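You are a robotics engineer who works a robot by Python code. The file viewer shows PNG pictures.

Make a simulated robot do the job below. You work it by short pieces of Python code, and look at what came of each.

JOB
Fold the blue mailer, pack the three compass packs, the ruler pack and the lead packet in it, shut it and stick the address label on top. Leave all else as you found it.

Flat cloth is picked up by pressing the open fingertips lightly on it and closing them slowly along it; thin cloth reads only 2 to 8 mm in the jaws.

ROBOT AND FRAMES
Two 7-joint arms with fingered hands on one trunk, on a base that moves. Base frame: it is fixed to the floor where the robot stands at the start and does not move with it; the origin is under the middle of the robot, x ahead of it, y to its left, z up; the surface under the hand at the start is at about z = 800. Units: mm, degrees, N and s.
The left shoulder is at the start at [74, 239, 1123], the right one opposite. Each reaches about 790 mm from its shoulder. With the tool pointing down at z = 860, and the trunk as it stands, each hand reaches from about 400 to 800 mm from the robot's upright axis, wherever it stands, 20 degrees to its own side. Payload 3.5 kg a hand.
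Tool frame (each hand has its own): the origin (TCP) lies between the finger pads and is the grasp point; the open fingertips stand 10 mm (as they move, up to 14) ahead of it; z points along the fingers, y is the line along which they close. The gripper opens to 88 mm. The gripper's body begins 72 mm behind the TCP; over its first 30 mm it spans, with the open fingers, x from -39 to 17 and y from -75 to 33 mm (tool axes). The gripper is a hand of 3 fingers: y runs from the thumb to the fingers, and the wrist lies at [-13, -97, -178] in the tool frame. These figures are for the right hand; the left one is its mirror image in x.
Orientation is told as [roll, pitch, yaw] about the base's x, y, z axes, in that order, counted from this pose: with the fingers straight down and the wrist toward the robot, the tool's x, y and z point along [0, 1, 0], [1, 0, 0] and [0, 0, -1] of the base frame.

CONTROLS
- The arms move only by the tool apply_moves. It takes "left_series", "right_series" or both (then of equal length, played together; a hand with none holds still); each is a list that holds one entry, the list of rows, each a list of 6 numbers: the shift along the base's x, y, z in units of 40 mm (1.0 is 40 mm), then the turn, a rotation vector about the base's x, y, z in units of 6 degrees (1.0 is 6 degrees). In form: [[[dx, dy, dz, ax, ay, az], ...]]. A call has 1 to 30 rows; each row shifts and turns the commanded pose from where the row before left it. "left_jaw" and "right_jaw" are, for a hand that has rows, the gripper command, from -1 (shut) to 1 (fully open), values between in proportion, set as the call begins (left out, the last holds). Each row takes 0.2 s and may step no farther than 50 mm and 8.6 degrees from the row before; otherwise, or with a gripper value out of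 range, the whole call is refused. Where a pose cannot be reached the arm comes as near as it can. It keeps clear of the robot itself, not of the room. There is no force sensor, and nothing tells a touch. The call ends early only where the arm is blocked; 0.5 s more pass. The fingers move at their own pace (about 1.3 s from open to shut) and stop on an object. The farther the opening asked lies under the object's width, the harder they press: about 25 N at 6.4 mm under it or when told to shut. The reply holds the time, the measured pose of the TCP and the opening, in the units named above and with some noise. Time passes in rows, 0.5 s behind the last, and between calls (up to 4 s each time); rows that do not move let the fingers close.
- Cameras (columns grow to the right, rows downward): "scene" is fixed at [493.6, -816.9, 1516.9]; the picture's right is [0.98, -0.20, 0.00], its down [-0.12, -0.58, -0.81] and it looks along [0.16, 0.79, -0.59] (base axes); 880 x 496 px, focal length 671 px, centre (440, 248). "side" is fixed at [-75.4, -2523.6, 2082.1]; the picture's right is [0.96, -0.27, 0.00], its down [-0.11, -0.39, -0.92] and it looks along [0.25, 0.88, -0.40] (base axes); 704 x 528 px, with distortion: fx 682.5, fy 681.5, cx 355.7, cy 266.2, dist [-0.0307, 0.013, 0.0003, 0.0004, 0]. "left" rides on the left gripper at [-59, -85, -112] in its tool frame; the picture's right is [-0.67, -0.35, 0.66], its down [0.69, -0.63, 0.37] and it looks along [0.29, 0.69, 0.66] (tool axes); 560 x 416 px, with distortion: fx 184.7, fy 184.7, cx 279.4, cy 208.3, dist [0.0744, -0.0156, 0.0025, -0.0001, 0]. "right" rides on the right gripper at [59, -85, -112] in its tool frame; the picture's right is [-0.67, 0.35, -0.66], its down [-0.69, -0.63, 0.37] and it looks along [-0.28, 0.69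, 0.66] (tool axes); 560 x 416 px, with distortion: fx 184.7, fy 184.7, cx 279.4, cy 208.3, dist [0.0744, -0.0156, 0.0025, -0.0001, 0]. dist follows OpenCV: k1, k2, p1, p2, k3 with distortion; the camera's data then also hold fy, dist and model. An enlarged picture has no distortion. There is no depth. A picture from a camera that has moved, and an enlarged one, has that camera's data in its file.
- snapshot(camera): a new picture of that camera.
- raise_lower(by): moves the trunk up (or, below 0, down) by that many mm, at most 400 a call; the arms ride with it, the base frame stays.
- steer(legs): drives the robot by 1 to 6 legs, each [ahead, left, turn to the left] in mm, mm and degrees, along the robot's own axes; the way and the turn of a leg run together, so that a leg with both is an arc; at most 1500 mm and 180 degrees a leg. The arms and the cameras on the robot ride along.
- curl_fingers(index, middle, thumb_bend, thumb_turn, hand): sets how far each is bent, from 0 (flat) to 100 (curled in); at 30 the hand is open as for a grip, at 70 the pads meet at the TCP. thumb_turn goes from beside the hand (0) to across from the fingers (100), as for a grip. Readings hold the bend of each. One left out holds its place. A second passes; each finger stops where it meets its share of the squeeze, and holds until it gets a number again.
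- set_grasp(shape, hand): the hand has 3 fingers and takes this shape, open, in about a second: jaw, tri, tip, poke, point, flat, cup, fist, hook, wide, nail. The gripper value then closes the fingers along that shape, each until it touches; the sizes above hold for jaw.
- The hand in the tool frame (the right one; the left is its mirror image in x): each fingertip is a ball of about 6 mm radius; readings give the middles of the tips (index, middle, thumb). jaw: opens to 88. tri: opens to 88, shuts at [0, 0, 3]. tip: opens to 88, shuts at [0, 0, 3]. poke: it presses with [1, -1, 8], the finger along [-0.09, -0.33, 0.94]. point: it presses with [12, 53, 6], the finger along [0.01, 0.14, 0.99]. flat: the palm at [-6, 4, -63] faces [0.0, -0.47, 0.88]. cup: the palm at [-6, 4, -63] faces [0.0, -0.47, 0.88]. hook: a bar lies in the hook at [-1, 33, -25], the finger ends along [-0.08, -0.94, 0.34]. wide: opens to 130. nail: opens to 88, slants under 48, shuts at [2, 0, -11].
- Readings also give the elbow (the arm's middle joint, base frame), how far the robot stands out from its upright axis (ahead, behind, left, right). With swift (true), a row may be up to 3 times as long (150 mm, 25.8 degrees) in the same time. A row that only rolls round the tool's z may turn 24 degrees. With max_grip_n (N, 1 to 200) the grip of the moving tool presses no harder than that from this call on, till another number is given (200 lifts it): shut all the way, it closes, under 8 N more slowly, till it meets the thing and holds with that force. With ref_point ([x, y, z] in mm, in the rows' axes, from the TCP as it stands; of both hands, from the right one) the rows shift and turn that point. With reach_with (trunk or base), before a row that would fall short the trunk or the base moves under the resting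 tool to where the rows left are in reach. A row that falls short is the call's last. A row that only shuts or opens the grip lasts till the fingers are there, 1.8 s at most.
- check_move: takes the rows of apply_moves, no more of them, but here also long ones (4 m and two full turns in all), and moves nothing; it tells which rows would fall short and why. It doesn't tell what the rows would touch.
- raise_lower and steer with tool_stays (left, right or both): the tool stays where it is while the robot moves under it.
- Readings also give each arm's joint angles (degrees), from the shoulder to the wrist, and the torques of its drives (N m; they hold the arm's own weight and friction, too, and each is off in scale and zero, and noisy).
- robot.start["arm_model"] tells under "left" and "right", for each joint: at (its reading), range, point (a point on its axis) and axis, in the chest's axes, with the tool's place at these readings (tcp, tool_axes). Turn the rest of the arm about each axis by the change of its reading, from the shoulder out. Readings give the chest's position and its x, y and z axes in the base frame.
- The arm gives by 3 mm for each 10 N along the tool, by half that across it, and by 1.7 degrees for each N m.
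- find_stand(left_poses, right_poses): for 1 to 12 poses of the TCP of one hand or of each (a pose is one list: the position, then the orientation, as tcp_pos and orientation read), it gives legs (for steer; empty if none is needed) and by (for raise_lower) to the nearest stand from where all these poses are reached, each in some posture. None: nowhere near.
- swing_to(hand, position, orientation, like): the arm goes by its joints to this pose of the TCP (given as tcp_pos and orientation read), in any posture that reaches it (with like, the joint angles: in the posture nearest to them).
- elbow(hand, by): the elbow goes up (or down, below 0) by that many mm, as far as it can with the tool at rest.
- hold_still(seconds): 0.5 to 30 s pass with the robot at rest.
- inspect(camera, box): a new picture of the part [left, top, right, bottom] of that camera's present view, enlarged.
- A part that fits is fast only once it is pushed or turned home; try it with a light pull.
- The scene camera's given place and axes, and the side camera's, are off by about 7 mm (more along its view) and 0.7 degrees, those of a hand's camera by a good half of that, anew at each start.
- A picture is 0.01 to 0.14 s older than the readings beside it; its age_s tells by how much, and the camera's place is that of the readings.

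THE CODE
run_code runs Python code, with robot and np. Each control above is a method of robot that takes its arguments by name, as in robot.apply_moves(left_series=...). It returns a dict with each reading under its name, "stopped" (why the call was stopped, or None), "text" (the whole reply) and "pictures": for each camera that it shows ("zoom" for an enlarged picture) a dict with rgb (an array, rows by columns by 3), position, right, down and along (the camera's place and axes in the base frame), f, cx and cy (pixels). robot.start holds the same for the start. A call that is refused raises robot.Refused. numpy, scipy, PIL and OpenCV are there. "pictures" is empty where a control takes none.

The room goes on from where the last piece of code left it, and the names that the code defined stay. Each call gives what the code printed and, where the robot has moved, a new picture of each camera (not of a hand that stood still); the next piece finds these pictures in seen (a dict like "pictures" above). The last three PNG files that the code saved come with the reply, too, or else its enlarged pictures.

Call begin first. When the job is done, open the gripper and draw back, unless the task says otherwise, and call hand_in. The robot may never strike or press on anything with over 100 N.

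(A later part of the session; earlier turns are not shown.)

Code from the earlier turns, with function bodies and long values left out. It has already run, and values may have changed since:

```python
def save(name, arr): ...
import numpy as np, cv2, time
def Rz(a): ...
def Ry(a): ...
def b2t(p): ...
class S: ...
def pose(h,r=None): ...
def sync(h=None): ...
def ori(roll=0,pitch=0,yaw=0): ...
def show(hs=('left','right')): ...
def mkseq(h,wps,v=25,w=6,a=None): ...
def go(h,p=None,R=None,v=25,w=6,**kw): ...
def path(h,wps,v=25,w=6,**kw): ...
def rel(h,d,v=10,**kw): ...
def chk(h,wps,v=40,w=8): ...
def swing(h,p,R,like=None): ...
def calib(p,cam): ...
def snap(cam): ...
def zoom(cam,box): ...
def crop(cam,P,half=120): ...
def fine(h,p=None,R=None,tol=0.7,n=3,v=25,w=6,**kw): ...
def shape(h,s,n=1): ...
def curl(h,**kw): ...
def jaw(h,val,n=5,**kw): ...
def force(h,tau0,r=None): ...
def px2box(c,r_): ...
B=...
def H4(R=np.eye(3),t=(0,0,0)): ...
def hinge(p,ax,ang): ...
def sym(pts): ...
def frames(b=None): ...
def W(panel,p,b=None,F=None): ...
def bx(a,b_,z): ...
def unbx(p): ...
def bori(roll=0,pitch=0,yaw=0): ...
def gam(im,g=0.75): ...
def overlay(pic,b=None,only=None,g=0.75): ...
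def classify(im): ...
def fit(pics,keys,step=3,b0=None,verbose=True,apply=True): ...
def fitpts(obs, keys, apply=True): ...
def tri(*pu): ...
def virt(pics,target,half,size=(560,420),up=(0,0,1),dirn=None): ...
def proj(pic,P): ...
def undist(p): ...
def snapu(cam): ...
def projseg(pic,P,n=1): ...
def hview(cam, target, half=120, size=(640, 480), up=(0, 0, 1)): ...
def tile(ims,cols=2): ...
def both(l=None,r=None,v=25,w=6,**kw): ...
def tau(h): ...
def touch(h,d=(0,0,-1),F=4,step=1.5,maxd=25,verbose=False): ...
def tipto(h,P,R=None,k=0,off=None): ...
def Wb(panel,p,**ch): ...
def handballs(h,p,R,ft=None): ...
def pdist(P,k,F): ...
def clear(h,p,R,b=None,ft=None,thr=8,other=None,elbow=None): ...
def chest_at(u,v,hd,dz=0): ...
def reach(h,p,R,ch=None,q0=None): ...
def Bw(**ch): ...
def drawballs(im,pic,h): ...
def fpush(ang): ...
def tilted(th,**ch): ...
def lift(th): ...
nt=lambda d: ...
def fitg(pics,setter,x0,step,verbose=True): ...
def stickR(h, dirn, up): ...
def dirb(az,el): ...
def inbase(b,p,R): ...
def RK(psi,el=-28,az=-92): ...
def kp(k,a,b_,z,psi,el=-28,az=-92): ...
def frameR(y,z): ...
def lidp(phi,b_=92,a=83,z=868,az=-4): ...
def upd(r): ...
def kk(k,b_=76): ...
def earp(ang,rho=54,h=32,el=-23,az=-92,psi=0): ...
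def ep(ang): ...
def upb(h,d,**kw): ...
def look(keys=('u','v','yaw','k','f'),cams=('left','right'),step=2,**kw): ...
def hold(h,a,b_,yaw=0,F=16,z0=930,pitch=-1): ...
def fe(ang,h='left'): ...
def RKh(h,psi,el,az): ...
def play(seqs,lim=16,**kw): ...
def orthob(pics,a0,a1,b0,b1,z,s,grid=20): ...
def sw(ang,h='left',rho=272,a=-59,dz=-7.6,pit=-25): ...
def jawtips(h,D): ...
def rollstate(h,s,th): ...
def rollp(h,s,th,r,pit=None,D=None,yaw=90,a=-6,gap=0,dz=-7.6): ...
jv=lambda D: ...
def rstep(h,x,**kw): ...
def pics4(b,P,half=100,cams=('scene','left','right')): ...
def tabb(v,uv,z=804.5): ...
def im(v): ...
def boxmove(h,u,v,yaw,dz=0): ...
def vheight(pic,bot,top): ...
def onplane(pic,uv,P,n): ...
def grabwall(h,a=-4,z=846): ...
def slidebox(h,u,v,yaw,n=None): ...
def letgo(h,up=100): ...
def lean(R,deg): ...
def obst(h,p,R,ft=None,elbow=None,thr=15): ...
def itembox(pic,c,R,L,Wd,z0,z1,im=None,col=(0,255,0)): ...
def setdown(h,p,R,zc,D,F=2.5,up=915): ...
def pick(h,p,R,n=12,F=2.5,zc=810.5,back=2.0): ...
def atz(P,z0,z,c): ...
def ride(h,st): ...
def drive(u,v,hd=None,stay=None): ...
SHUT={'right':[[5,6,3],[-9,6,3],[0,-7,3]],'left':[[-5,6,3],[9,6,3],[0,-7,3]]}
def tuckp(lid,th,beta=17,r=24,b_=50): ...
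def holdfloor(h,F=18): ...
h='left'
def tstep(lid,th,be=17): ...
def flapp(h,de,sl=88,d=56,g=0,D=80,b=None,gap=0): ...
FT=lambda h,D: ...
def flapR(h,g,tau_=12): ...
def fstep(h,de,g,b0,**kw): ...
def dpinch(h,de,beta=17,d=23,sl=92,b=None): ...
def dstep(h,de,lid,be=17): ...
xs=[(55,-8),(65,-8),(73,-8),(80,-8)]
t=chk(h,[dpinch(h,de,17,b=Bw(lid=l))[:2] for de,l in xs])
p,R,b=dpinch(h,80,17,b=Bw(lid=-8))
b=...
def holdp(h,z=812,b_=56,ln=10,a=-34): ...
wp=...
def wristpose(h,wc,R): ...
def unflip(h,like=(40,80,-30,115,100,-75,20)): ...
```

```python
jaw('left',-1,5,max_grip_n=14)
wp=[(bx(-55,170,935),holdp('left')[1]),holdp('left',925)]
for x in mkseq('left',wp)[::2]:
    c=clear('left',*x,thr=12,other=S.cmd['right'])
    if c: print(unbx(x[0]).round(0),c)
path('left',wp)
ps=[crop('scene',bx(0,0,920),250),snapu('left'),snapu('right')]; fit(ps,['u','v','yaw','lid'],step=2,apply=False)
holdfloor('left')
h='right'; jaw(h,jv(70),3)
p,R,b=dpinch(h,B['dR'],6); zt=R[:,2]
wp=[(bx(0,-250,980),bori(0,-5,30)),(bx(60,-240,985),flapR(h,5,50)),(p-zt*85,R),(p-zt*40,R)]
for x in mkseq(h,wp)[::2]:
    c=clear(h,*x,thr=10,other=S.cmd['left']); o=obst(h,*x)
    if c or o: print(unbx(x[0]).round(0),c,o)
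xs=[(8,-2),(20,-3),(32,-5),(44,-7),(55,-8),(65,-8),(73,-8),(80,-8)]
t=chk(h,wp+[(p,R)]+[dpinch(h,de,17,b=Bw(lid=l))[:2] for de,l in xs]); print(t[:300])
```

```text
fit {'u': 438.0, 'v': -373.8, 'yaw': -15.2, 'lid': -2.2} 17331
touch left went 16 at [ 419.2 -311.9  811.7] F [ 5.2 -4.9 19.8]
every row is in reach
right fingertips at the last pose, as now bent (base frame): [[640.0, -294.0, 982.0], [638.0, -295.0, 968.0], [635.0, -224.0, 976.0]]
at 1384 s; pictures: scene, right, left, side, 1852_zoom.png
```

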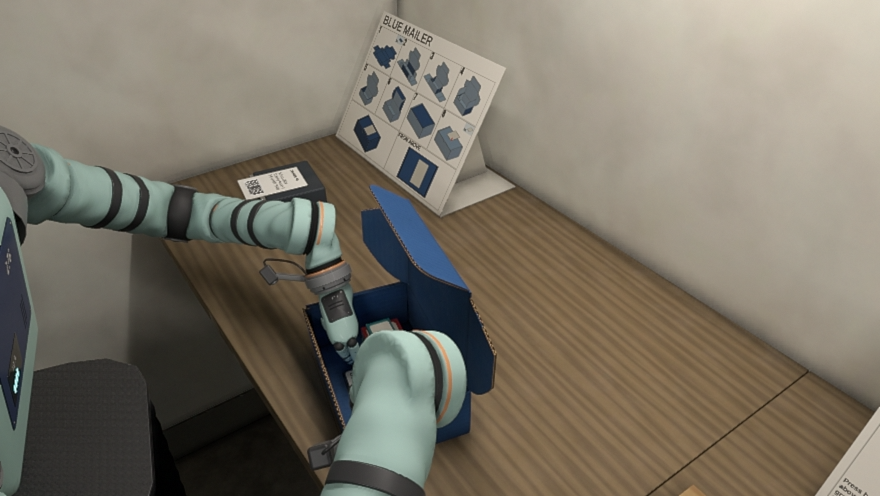

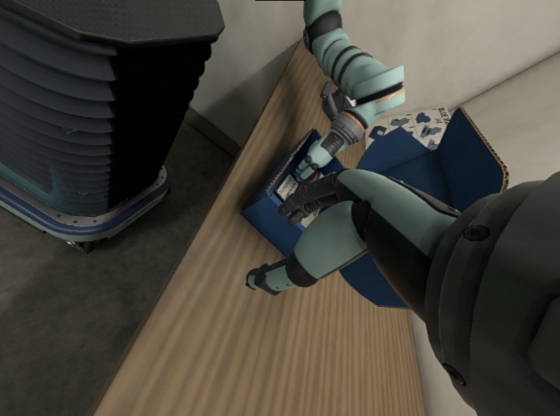

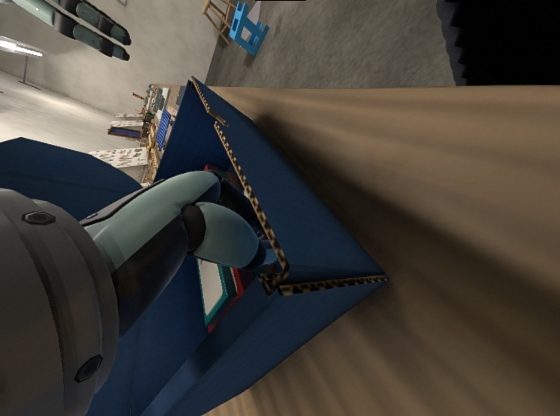

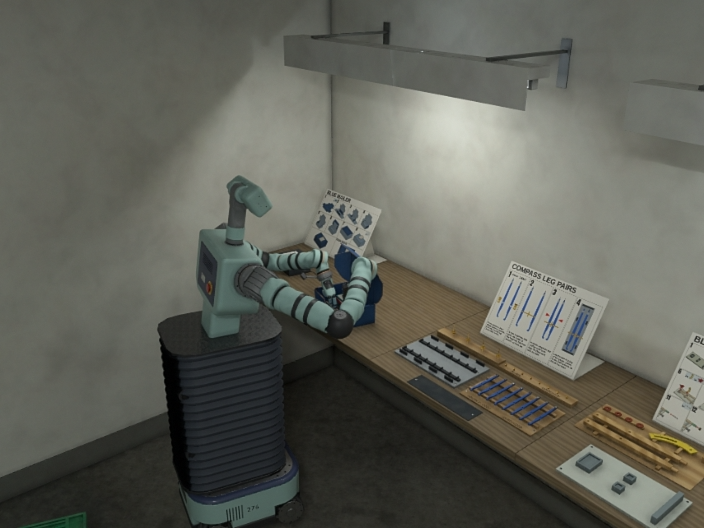

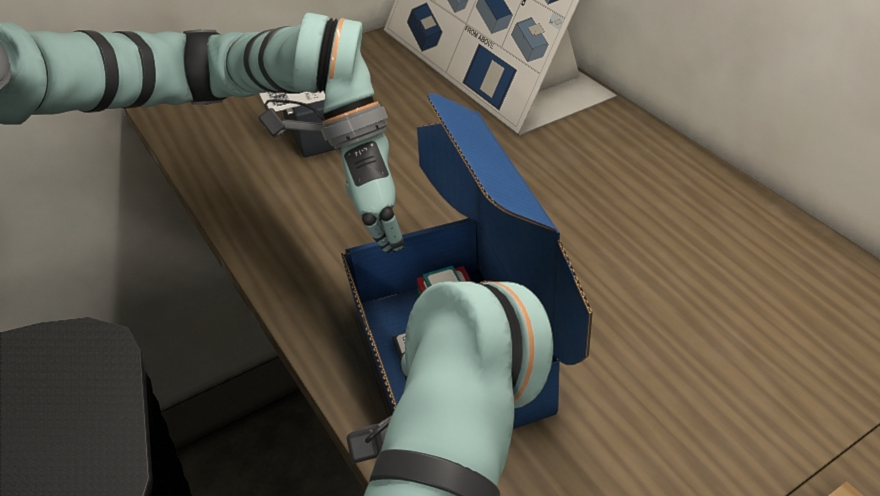

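```python
B.update(u=439.0,v=-372.3,yaw=-14.9)
p,R,b=dpinch(h,B['dR'],6)
path(h,wp[:3],v=20,w=5); print(b2t(S.r['right_elbow'])); go(h,p-zt*40,R,v=12); fine(h,p,R,v=8); t0=tau(h)
jaw(h,-1,9,max_grip_n=15); print(force(h,t0))
for x in xs[:4]: b=dstep(h,*x)
ps=[crop('scene',bx(60,0,980),150),snapu('right')]
bb=fit(ps,['lid','dR'],step=5,b0=b,apply=False)
save('a.png',tile([overlay(x,bb) for x in ps]))
p,R,b=dpinch(h,80,17,b=Bw(lid=-8)); print(clear(h,p,R,b=b,thr=25,other=pose('left')))
```

```text
[   5.5 -732.9  909.5]
[-0.5  1.   0.4]
8 -2 [ 2.6 -4.6 -5.9] [  33. -616.  840.] [ 22  19  -6 115  43 -40  94]
20 -3 [ 5.4 -6.6 -5.1] [  29. -556.  822.] [ 19   7  -6 120  20 -47 105]
32 -5 [12.7 -8.5 -3.1] [  33. -513.  823.] [ 18  -1 -11 122  -3 -54 119]
44 -7 [ 20.3 -10.7  -3. ] [  43. -486.  823.] [ 20  -6 -16 121 -22 -64 132]
fit {'lid': -4.9, 'dR': 36.2} 17321
{'idxT-lid': 16, 'midT-lid': 15, 'thb-lid': 22, 'thbT-lid': 15, 'idx-dR': 0, 'idxT-dR': -6, 'mid-dR': 4, 'midT-dR': -5, 'thb-dR': 12, 'thbT-dR': 0, 'palm-dR': 8, 'wrist-other': 14}
at 1406 s; pictures: scene, right, side, a.png
```

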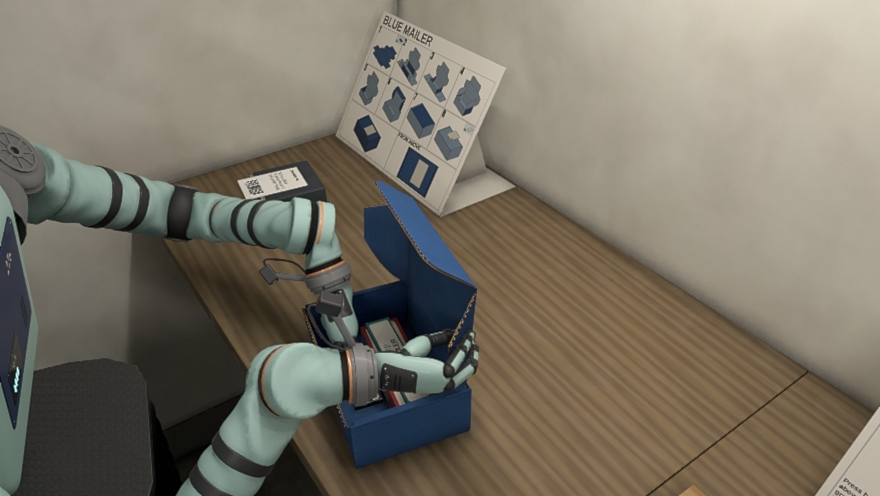

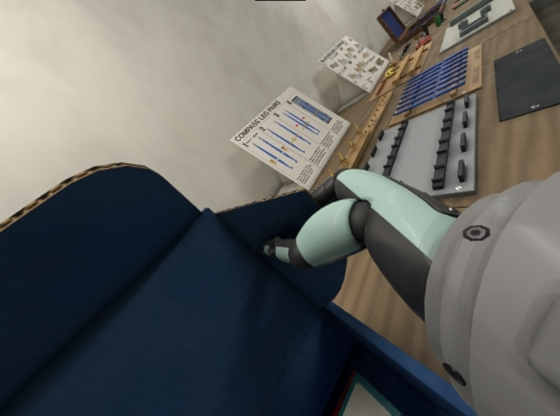

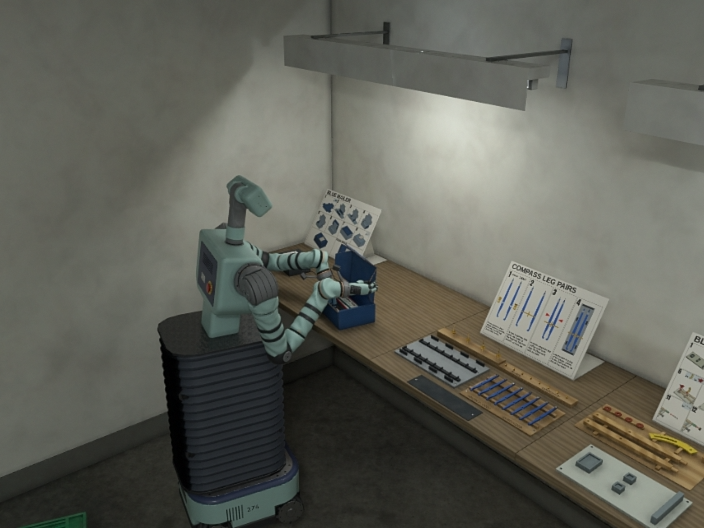

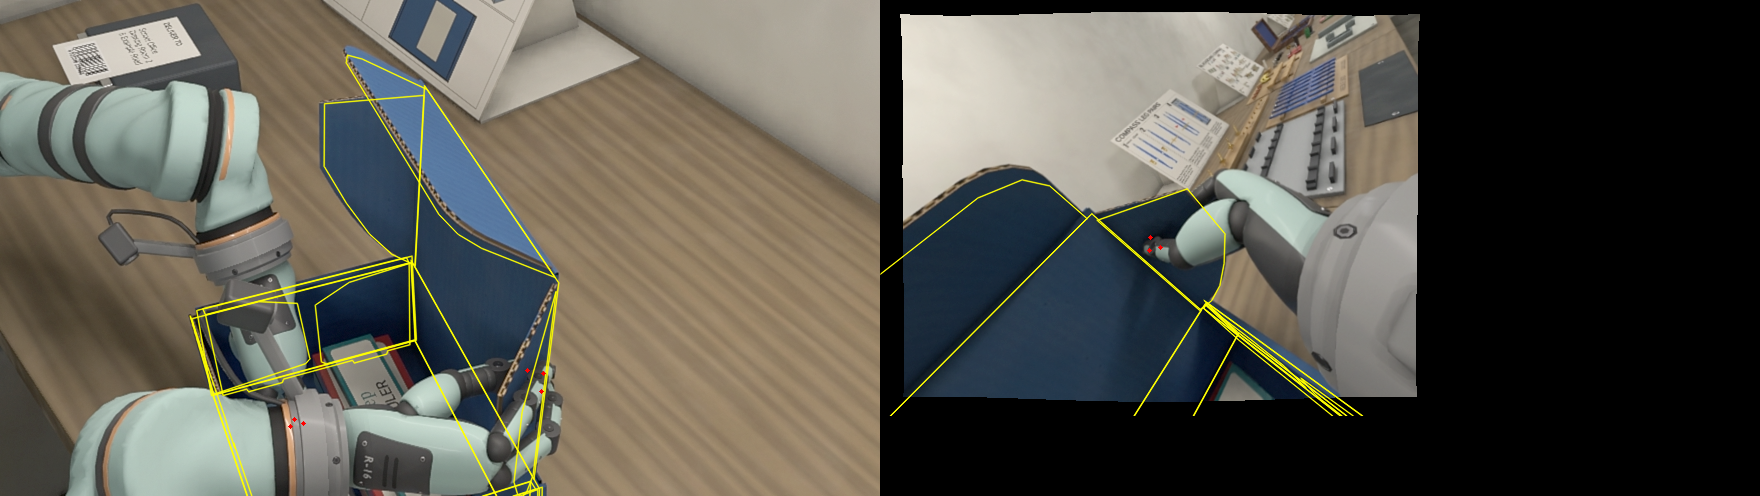

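```python
print(tau('right'),t0); show()
sd=crop('side',[60,-480,850],150); save('a.png',gam(sd['rgb']))
v=hview('left',[43,-486,823],150); save('b.png',gam(v['rgb']))
```

```text
[ 9.1 -5.2  0.1  6.7 -0.5  1.2  0.2] [ 9.4  3.9  6.3  4.  -0.1  0.4  0. ]
left [ 421.3 -310.6  812.1] [  10.2    4.3 -103.9]  err [ 1.  -0.9  9.4] 0.4 w 0.0 bend [72.0, 72.0, 70.0, 100.0] q [46, 37, -38, 108, 89, -89, -9]
right [ 474.8 -509.3  977.5] [ 83.7   3.2 -75.9]  err [0.6 0.1 2.7] 0.3 w 0.0 bend [70.0, 71.0, 67.0, 100.0] q [20, -6, -16, 121, -22, -64, 132]
at 1406 s; pictures: a.png, b.png
```

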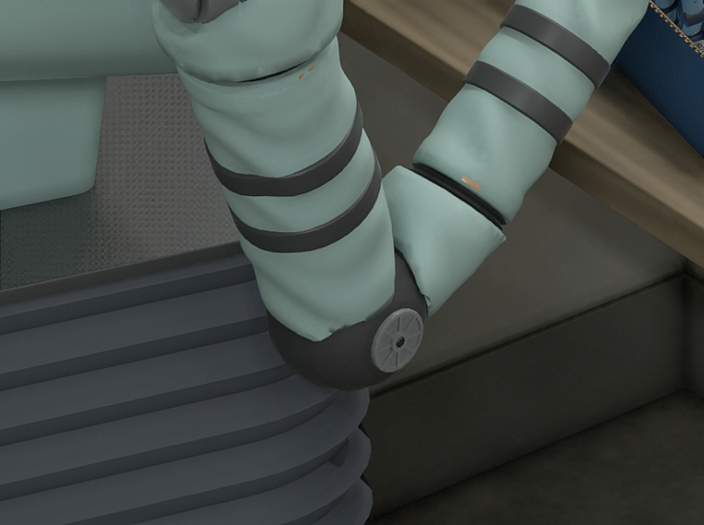

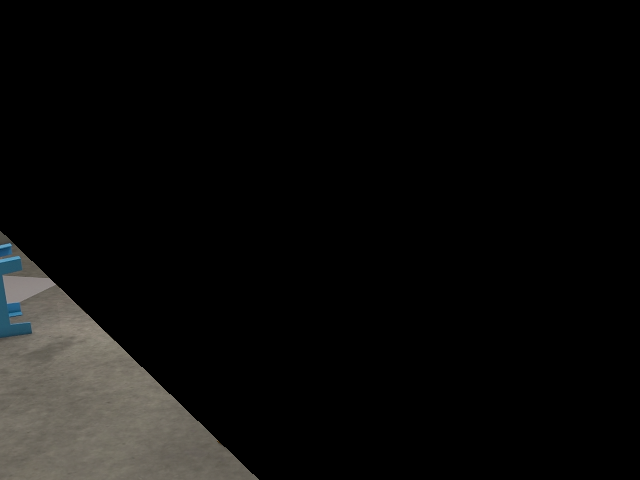

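```python
c=S.cmd[h]; upd(robot.elbow(hand='right',by=90)); print(b2t(S.r['right_elbow'])); show(('right',)); sync(h); t0=tau(h)
xs2=[(55,-8),(65,-8),(73,-8),(79,-8)]
t=chk(h,[dpinch(h,de,17,b=Bw(lid=l))[:2] for de,l in xs2]); print(t[:250])
if t.startswith('every'):
    for x in xs2[:2]: b=dstep(h,*x)
```

```text
[  87.1 -632.4  864.2]
right [ 475.3 -511.   977. ] [ 83.8   3.2 -75.9]  err [ 1.1 -1.5  2.2] 0.3 w 0.0 bend [71.0, 71.0, 67.0, 100.0] q [34, 24, -36, 122, -8, -91, 172]
right hand would fall short: row 4 (row 4: the arm would meet the robot's body; short by 2.0 mm and 4.0 degrees; another posture of the arm reaches the last pose; with reach_with the robot looks for a place from which the rows are in reach)
right fin
at 1407 s; pictures: scene, side
```

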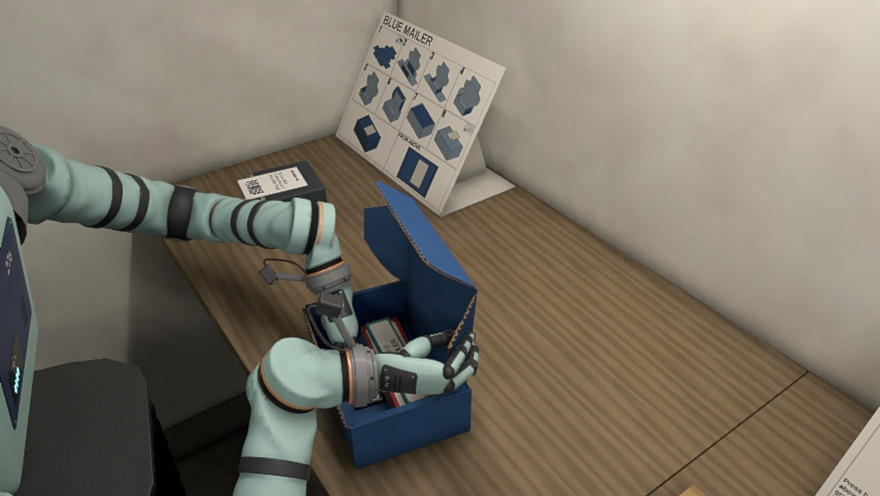

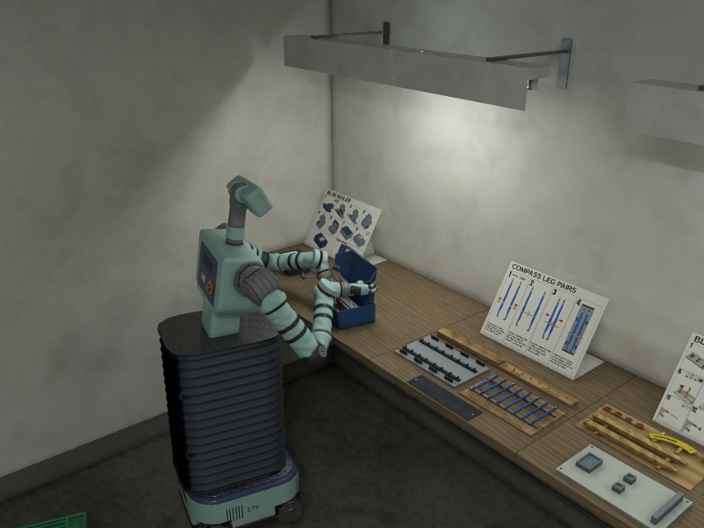

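```python
t=chk(h,[dpinch(h,de,be,b=Bw(lid=l))[:2] for de,l,be in [(30,-5,17),(18,-3,15),(14,-2,3)]]); print(t[:100])
for x in [(30,-5,17),(18,-3,15),(14,-2,3)]: b=dstep(h,*x)
jaw(h,jv(66),5); rel(h,-S.cmd[h][1][:,2]*75,v=12)
wc=bx(-40,-420,1090); a=wristpose(h,wc,flapR(h,-20,10)); print(chk(h,[a])[:100]); go(h,*a); show(('right',))
swing(h,*a,like=[60,85,-60,112,130,30,20]); sync(h); show(('right',))
ps=[crop('scene',bx(60,0,980),150),snapu('right')]
fit(ps,['lid','dR','tuck','dL'],step=3,b0=Bw(dR=12)); save('a.png',tile([overlay(x) for x in ps]))
```

```text
every row is in reach
right fingertips at the last pose, as now bent (base frame): [[647.0, -276.0, 
30 -5 [-1.3 -0.2  4.8] [  60. -671.  873.] [ 29  32 -31 123  -4 -68 163]
18 -3 [1.4 1.3 7.2] [  42. -695.  884.] [ 27  37 -26 120   3 -44 150]
14 -2 [13.  11.4  3.6] [  42. -743.  937.] [ 32  50 -30 113  14 -19 141]
every row is in reach
right fingertips at the last pose, as now bent (base frame): [[739.0, -428.0, 
right [ 473.8 -676.4 1072.8] [ 79.9   0.2 -35. ]  err [0.4 1.4 0.9] 0.2 w 52.6 bend [46.0, 46.0, 47.0, 99.0] q [56, 89, -51, 105, 30, 2, 144]
right [ 472.  -677.  1071.1] [ 79.8  -0.2 -35. ]  err [0. 0. 0.] 0.0 w 52.6 bend [46.0, 46.0, 47.0, 99.0] q [49, 87, -42, 104, 122, -4, 53]
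fit {'lid': 1.4, 'dR': 24.4, 'tuck': 52.2, 'dL': 50.6} 18964
at 1420 s; pictures: scene, right, side, a.png
```

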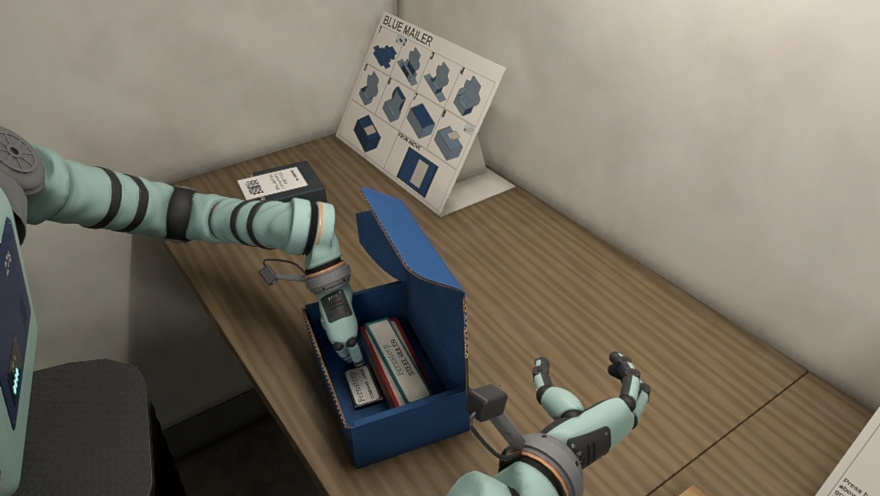

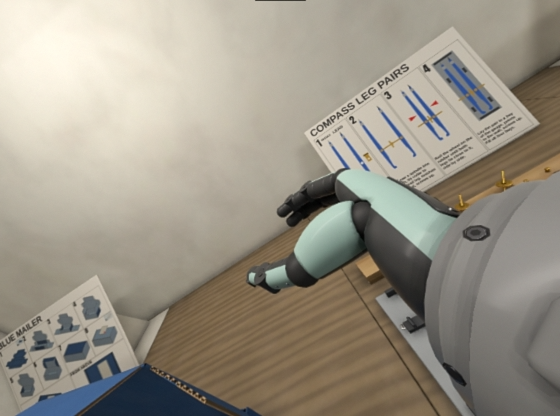

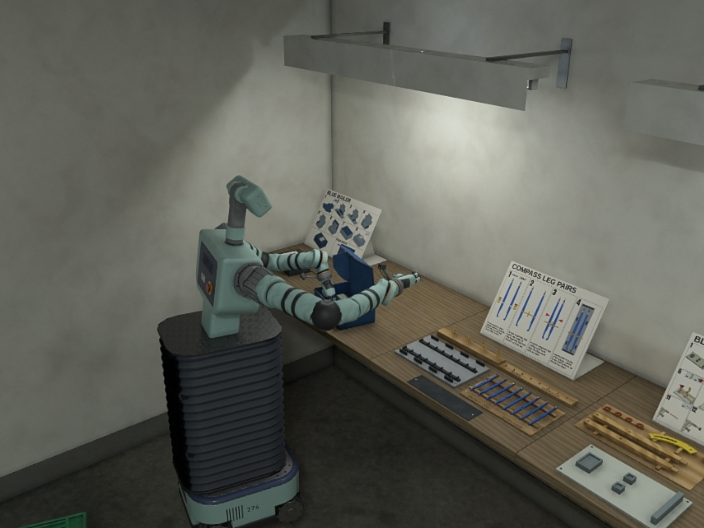

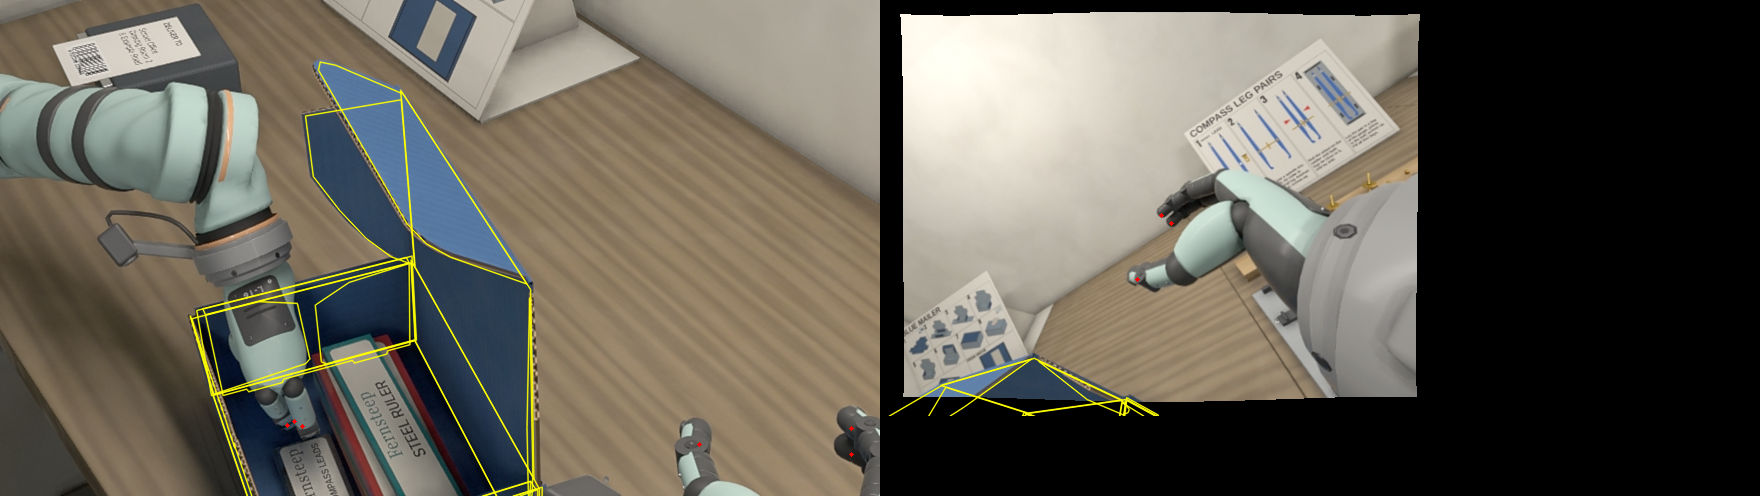

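```python
p,R,b=dpinch(h,23,6); zt=R[:,2]
for x in mkseq(h,[(p-zt*85,R)])[::2]:
    c=clear(h,*x,thr=10,other=S.cmd['left'])
    if c: print(unbx(x[0]).round(0),c)
go(h,p-zt*85,R,v=15,w=4); show(('right',)); print(b2t(S.r['right_elbow']))
xs=[(24,0),(35,-4),(46,-7),(56,-8),(65,-8),(73,-8),(80,-8)]
t=chk(h,[(p,R)]+[dpinch(h,de,17,b=Bw(lid=l))[:2] for de,l in xs]); print(t[:300])
```

```text
right [ 410.9 -574.9  974.6] [ 90.9  -0.9 -43.5]  err [ 2.6 -0.1  2.7] 0.6 w 52.6 bend [46.0, 46.0, 47.0, 99.0] q [45, 80, -65, 127, 116, 50, 20]
[  17.7 -809.6 1071.5]
every row is in reach
right fingertips at the last pose, as now bent (base frame): [[639.0, -291.0, 982.0], [637.0, -293.0, 968.0], [635.0, -227.0, 976.0]]
at 1423 s; pictures: scene, right, side
```

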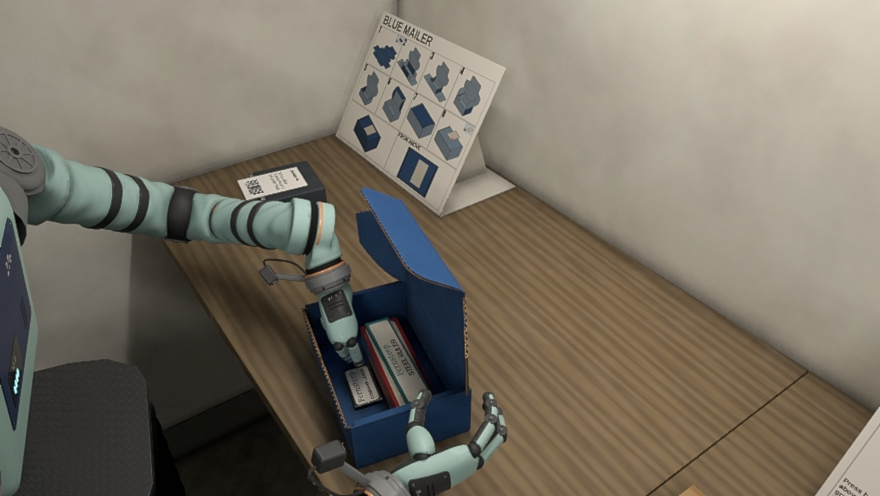

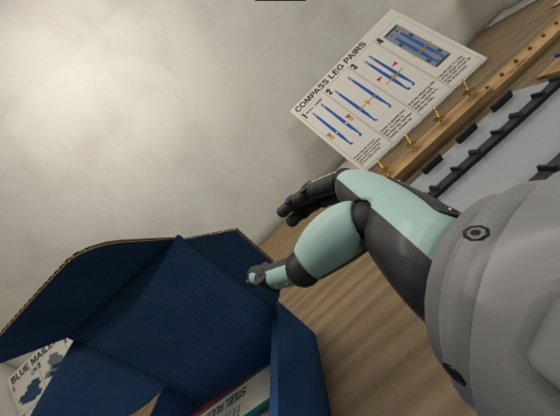

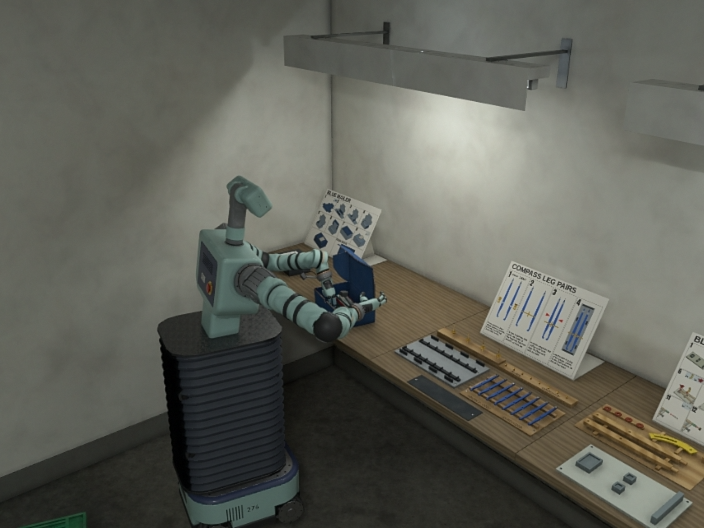

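```python
go(h,p-zt*40,R,v=12); fine(h,p,R,v=8); t0=tau(h)
jaw(h,-1,9,max_grip_n=15); print(force(h,t0))
for x in xs[:-1]+[(79,-8)]: b=dstep(h,*x)
ps=[crop('scene',bx(60,0,980),150),snapu('right')]
bb=fit(ps,['lid','dR'],step=5,b0=b,apply=False)
save('a.png',tile([overlay(x,bb) for x in ps]))
for x in [(70,-7,17),(62,-5,16),(58,-3,10),(57,-2,5)]: b=dstep(h,*x)
jaw(h,jv(50),5); rel(h,-S.cmd[h][1][:,2]*68,v=12)
ps=[crop('scene',bx(60,0,980),150),snapu('right')]
fit(ps,['lid','dL','tuck','dR'],step=3,b0=b)
save('b.png',tile([overlay(x) for x in ps]))
```

```text
[-1.6 -0.2  1.6]
24 0 [-1.6  1.5  1.5] [ 108. -769. 1016.] [ 55  59 -67 123 128  74 -12]
35 -4 [ 0.5  0.5 -2.9] [ 132. -746.  998.] [ 57  53 -66 125 127  96 -28]
46 -7 [-2.4 -2.4 -1.4] [ 162. -719.  990.] [ 60  45 -67 122 119 118 -42]
56 -8 [-2.2 -1.3 -1.7] [ 188. -682.  983.] [ 63  38 -67 118 105 140 -58]
65 -8 [-3.6 -5.8 -4.2] [ 189. -644.  947.] [ 59  28 -61 112  85 153 -78]
73 -8 [ 3.2 -7.9 -4.9] [ 171. -588.  904.] [ 51  16 -51 105  70 150 -87]
79 -8 [  5.  -11.8  -7.1] [ 172. -552.  889.] [ 50   9 -46  99  62 150 -91]
fit {'lid': -6.8, 'dR': 74.1} 21185
70 -7 [ 4.9 -7.9 -6.8] [ 162. -595.  891.] [ 48  16 -49 108  76 141 -81]
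62 -5 [ 2.2 -5.4 -4.1] [ 160. -641.  913.] [ 50  26 -55 114  90 135 -69]
58 -3 [ 5.4 -5.  -6.4] [ 147. -682.  937.] [ 51  36 -59 120 104 122 -54]
57 -2 [ 3.4 -3.8 -5.6] [ 137. -703.  947.] [ 51  41 -61 122 111 112 -44]
fit {'lid': -1.4, 'dL': 51.7, 'tuck': 53.1, 'dR': 56.2} 16859
at 1447 s; pictures: scene, right, side, a.png, b.png
```

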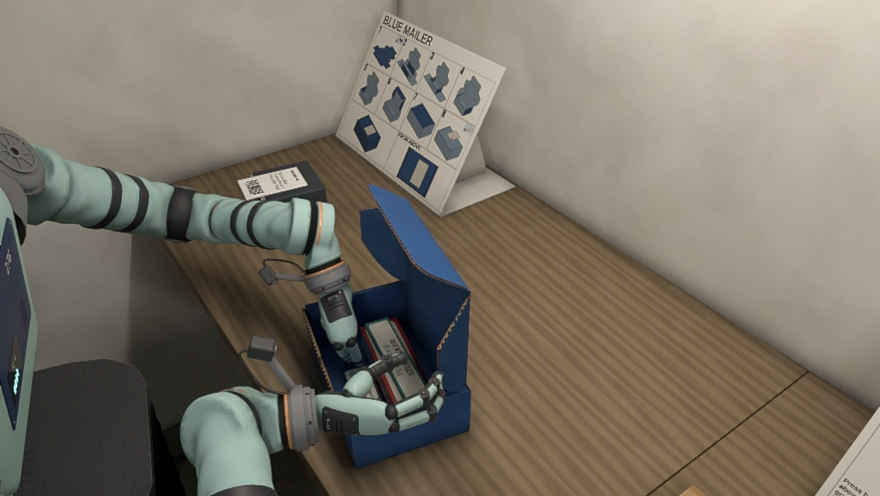

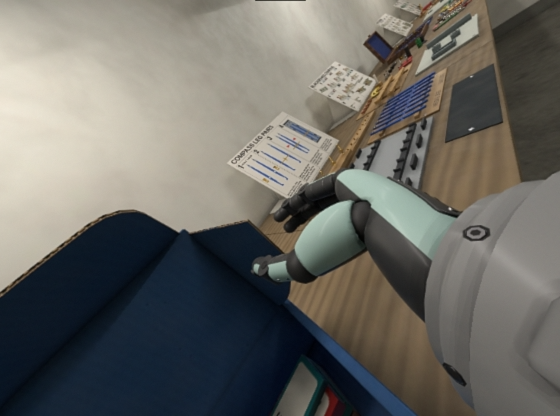

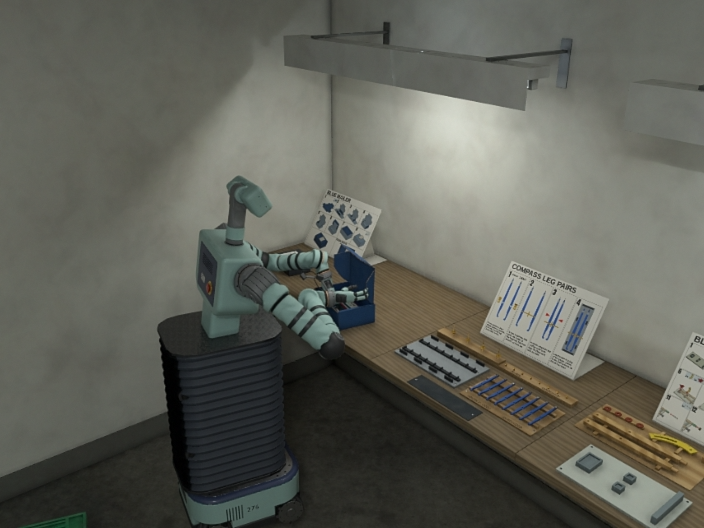

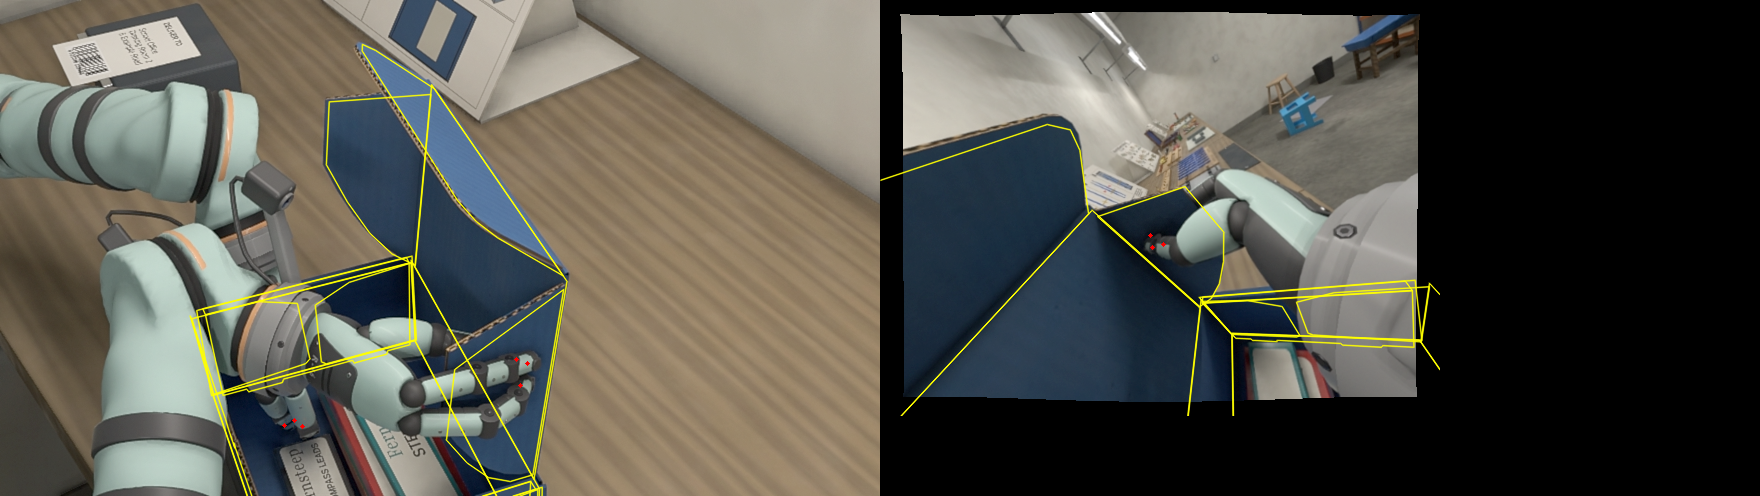

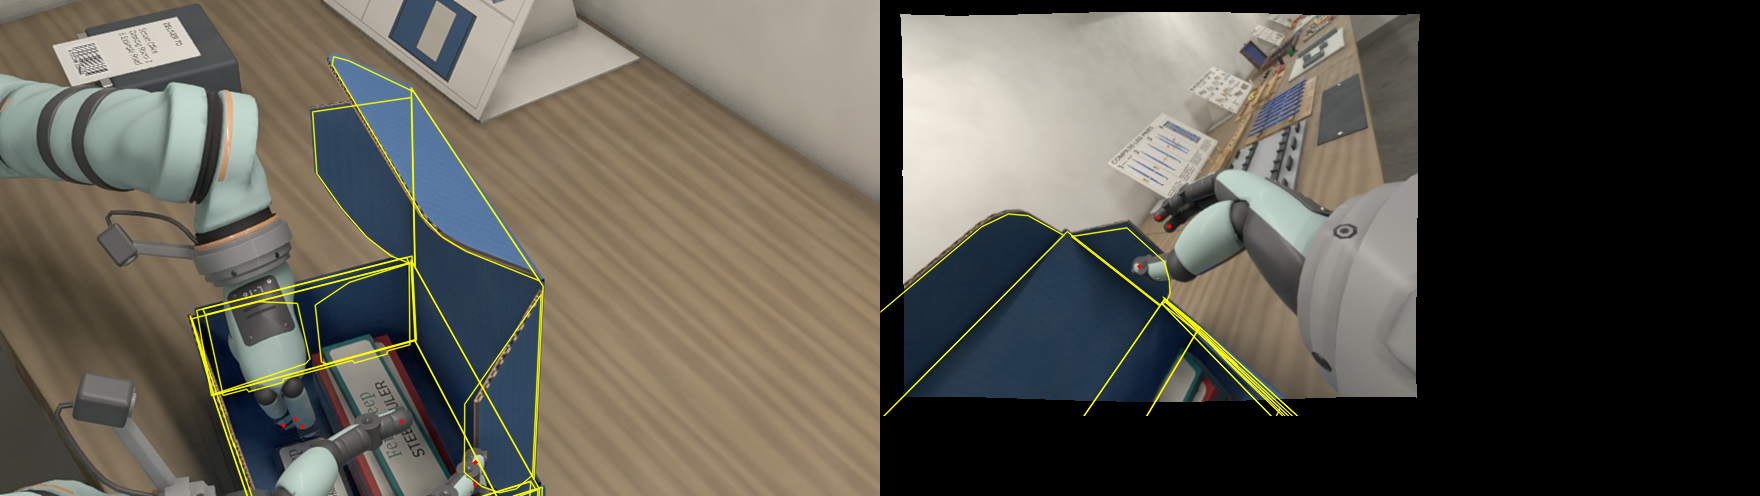

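```python
unflip('right')
upb('left',[0,0,25],v=8); upb('left',[-20,0,90],v=22); upb('left',[-10,170,20])
def sqp(h,bb,phi,s_,d,pit=-60):
    s=1 if h=='left' else -1
    a=76.3-s_*np.sin(np.radians(phi))-d*np.cos(np.radians(phi)); z=879.7+s_*np.cos(np.radians(phi))-d*np.sin(np.radians(phi))
    R=bori(0,pit,-s*90); return bx(a,s*bb,z)-R@np.array([s*1.8,6,3]),R
jaw('right',-1,5,max_grip_n=14)
for h in ('left','right'):
    q0=S.r[h+'_joint angles']
    for x,st in [((175,0,110,33),Bw()),((135,0,110,33),Bw()),((112,0,110,33),Bw(dL=91,dR=91,lid=0)),((112,25,104,33),Bw(dL=91,dR=91,lid=25)),((112,48,98,33),Bw(dL=91,dR=91,lid=48))]:
        p,R=sqp(h,*x); q=reach(h,p,R,q0=q0); q0=q[0]; print(h,x,q[:2],q[2].round(0),clear(h,p,R,b=st,ft=SHUT[h],thr=8),obst(h,p,R,elbow=q[2],thr=30))
    print(chk(h,[sqp(h,200,0,110,33),sqp(h,112,0,110,33),sqp(h,112,48,98,33)])[:200])
```

```text
every row is in reach
right fingertips at the last pose, as now bent (base frame): [[714.0, -416.0, 1116.0], [713.0, -420.0, 1103.0], [664.0, -404.0, 1112.0]]
near limit right [ 75.  97. -69. 115. 165.  10.  14.]
[75.2, 97.0, -69.3, 114.9, 164.6, 10.5, 14.3]
left [ 419.2 -310.4  811.6] [  10.4    4.5 -103.8]  err [-1.2 -0.7  8.9] 0.7 w 0.0 bend [73.0, 71.0, 70.0, 100.0] q [46, 37, -38, 108, 89, -90, -9]
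right [ 333.  -637.   960.2] [-0.1 -5.3 50.1]  err [0. 0. 0.] 0.0 w 37.4 bend [52.0, 53.0, 53.0, 100.0] q [32, 65, -2, 114, 124, -94, 1]
left (175, 0, 110, 33) ([45, 34, 3, 69, 162, -109, -38], 0.1) [313.  34. 931.] {} {}
left (135, 0, 110, 33) ([45, 30, 2, 74, 156, -103, -39], 0.0) [310.  16. 920.] {'idx-dL': -7, 'idxT-dL': -4, 'mid-dL': -5, 'midT-dL': -2, 'thb-dL': 7, 'thbT-dL': -2} {}
left (112, 0, 110, 33) ([45, 28, 1, 75, 152, -100, -39], 0.0) [309.   4. 915.] {'idx-dL': 0, 'idxT-dL': 0, 'mid-dL': -3, 'midT-dL': -1, 'thbT-dL': 6} {}
left (112, 25, 104, 33) ([36, 27, 2, 85, 151, -98, -40], 0.1) [271.  21. 885.] {'idx-dL': 0, 'idxT-dL': 0, 'mid-dL': -4, 'midT-dL': -1, 'thbT-dL': 6} {}
left (112, 48, 98, 33) ([30, 25, 2, 86, 151, -100, -44], 0.0) [245.  24. 867.] {'mid-lid': 3, 'idx-dL': 0, 'idxT-dL': 0, 'mid-dL': -4, 'midT-dL': -1, 'thbT-dL': 6} {}
every row is in reach
left fingertips at the last pose, as now bent (base frame): [[510.0, -47.0, 915.0], [522.0, -50.0, 919.0], [517.0, -46.0, 913.0]]
right (175, 0, 110, 33) ([43, 32, 2, 75, 157, -101, -39], 0.0) [ 123. -689.  919.] {} {}
right (135, 0, 110, 33) ([44, 28, 0, 78, 151, -96, -40], 0.0) [ 131. -671.  910.] {'idx-dR': -7, 'idxT-dR': -7, 'mid-dR': -2, 'midT-dR': 1, 'thbT-dR': 2} {}
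right (112, 0, 110, 33) ([44, 26, -1, 79, 147, -93, -41], 0.0) [ 137. -660.  907.] {'idx-dR': 0, 'idxT-dR': 0, 'mid-dR': -3, 'midT-dR': -1, 'thbT-dR': 6} {}
right (112, 25, 104, 33) ([35, 25, -1, 89, 146, -92, -42], 0.0) [  96. -656.  878.] {'idx-dR': 0, 'idxT-dR': 0, 'mid-dR': -4, 'midT-dR': -1, 'thbT-dR': 6} {}
right (112, 48, 98, 33) ([30, 23, -1, 90, 146, -93, -45], 0.0) [  71. -646.  861.] {'mid-lid': 3, 'idx-dR': 0, 'idxT-dR': 0, 'mid-dR': -4, 'midT-dR': -1, 'thbT-dR': 6} {}
every row is in reach
right fingertips at the last pose, as now bent (base frame): [[548.0, -277.0, 918.0], [558.0, -277.0, 917.0], [553.0, -281.0, 914.0]]
at 1459 s; pictures: scene, right, left, side
```

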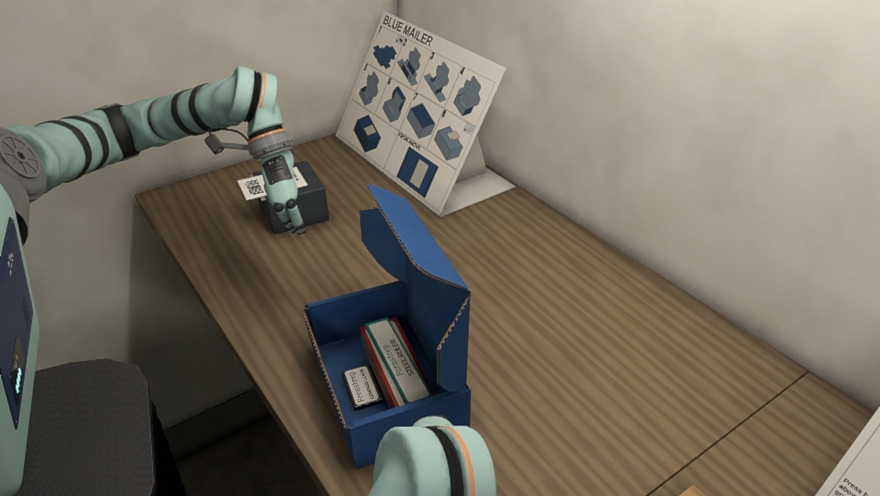

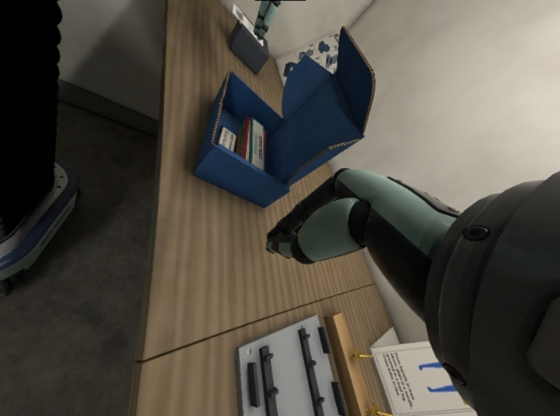

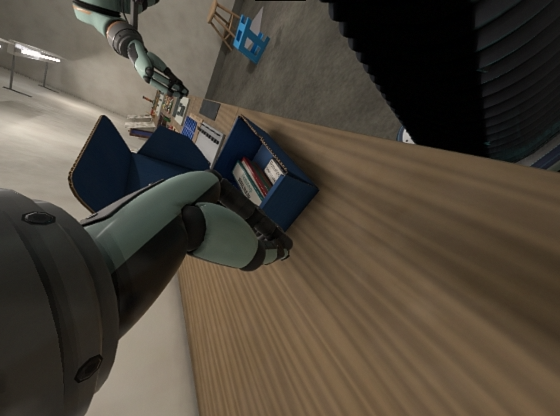

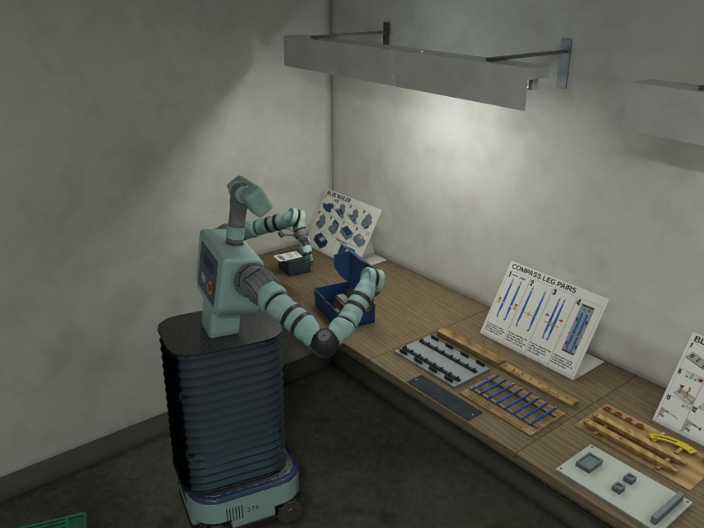

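```python
def sqp(h,bb,phi,s_,d,pit=-55,D=60,yaw=86):
    s=1 if h=='left' else -1
    a=76.3-s_*np.sin(np.radians(phi))-d*np.cos(np.radians(phi)); z=879.7+s_*np.cos(np.radians(phi))-d*np.sin(np.radians(phi))
    R=bori(0,pit,-s*yaw); return bx(a,s*bb,z)-R@np.array([s*1.8,D/2,3.3]),R
play({'left':[S.cmd['left']]*4,'right':[S.cmd['right']]*4},left_jaw=jv(60),right_jaw=jv(60),max_grip_n=200)
for h in ('left','right'):
    for x,st in [((165,0,110,30),Bw()),((112,0,110,33),Bw(dL=91,dR=91,lid=0)),((112,48,98,33),Bw(dL=91,dR=91,lid=48))]:
        p,R=sqp(h,*x); print(h,x,clear(h,p,R,b=st,ft=FT(h,60),thr=8))
    wp=[sqp(h,215,0,110,30),sqp(h,165,0,110,30)]
    for x in mkseq(h,wp)[::2]:
        c=clear(h,*x,thr=8); o=obst(h,*x)
        if c or o: print(unbx(x[0]).round(0),c,o)
    t=chk(h,wp+[sqp(h,112,0,110,33),sqp(h,112,48,98,33)]); print(t[:200])
    if t.startswith('every'): path(h,wp,v=20,w=5)
show(); print(b2t(S.r['left_elbow']),b2t(S.r['right_elbow']))
ps=[crop('scene',bx(20,0,930),170),snapu('left'),snapu('right')]
fit(ps,['u','v','yaw','lid'],step=2); fit(ps,['dL','dR','tuck','f'],step=3)
save('a.png',tile([overlay(x) for x in ps]))
```

```text
left (165, 0, 110, 30) {}
left (112, 0, 110, 33) {'idx-dL': 3, 'idxT-dL': -1, 'mid-dL': 1, 'midT-dL': 0}
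left (112, 48, 98, 33) {'idx-dL': 2, 'idxT-dL': -1, 'mid-dL': 0, 'midT-dL': 0}
every row is in reach
left fingertips at the last pose, as now bent (base frame): [[509.0, -55.0, 922.0], [523.0, -52.0, 922.0], [506.0, -19.0, 873.0]]
right (165, 0, 110, 30) {}
right (112, 0, 110, 33) {'idx-dR': 3, 'idxT-dR': -1, 'mid-dR': 1, 'midT-dR': 0}
right (112, 48, 98, 33) {'idx-dR': 2, 'idxT-dR': -1, 'mid-dR': 0, 'midT-dR': 0}
every row is in reach
right fingertips at the last pose, as now bent (base frame): [[545.0, -276.0, 922.0], [559.0, -274.0, 922.0], [553.0, -310.0, 872.0]]
left [ 528.2 -200.9  967.8] [   0.2  -54.7 -101.2]  err [0.1 3.9 0.8] 0.3 w 46.6 bend [48.0, 48.0, 49.0, 100.0] q [42, 34, 5, 74, 154, -106, -37]
right [ 433.9 -560.2  969.4] [ -0.1 -54.6  71.2]  err [0.7 1.7 2.4] 0.4 w 47.1 bend [48.0, 48.0, 49.0, 100.0] q [41, 32, 3, 80, 149, -98, -38]
[301.7  41.1 924.5] [ 110.1 -690.2  909.9]
fit {'u': 439.5, 'v': -372.4, 'yaw': -14.8, 'lid': -1.2} 19460
fit {'dL': 51.2, 'dR': 57.3, 'tuck': 51.9, 'f': 86.2} 19346
at 1468 s; pictures: scene, right, left, side, a.png
```

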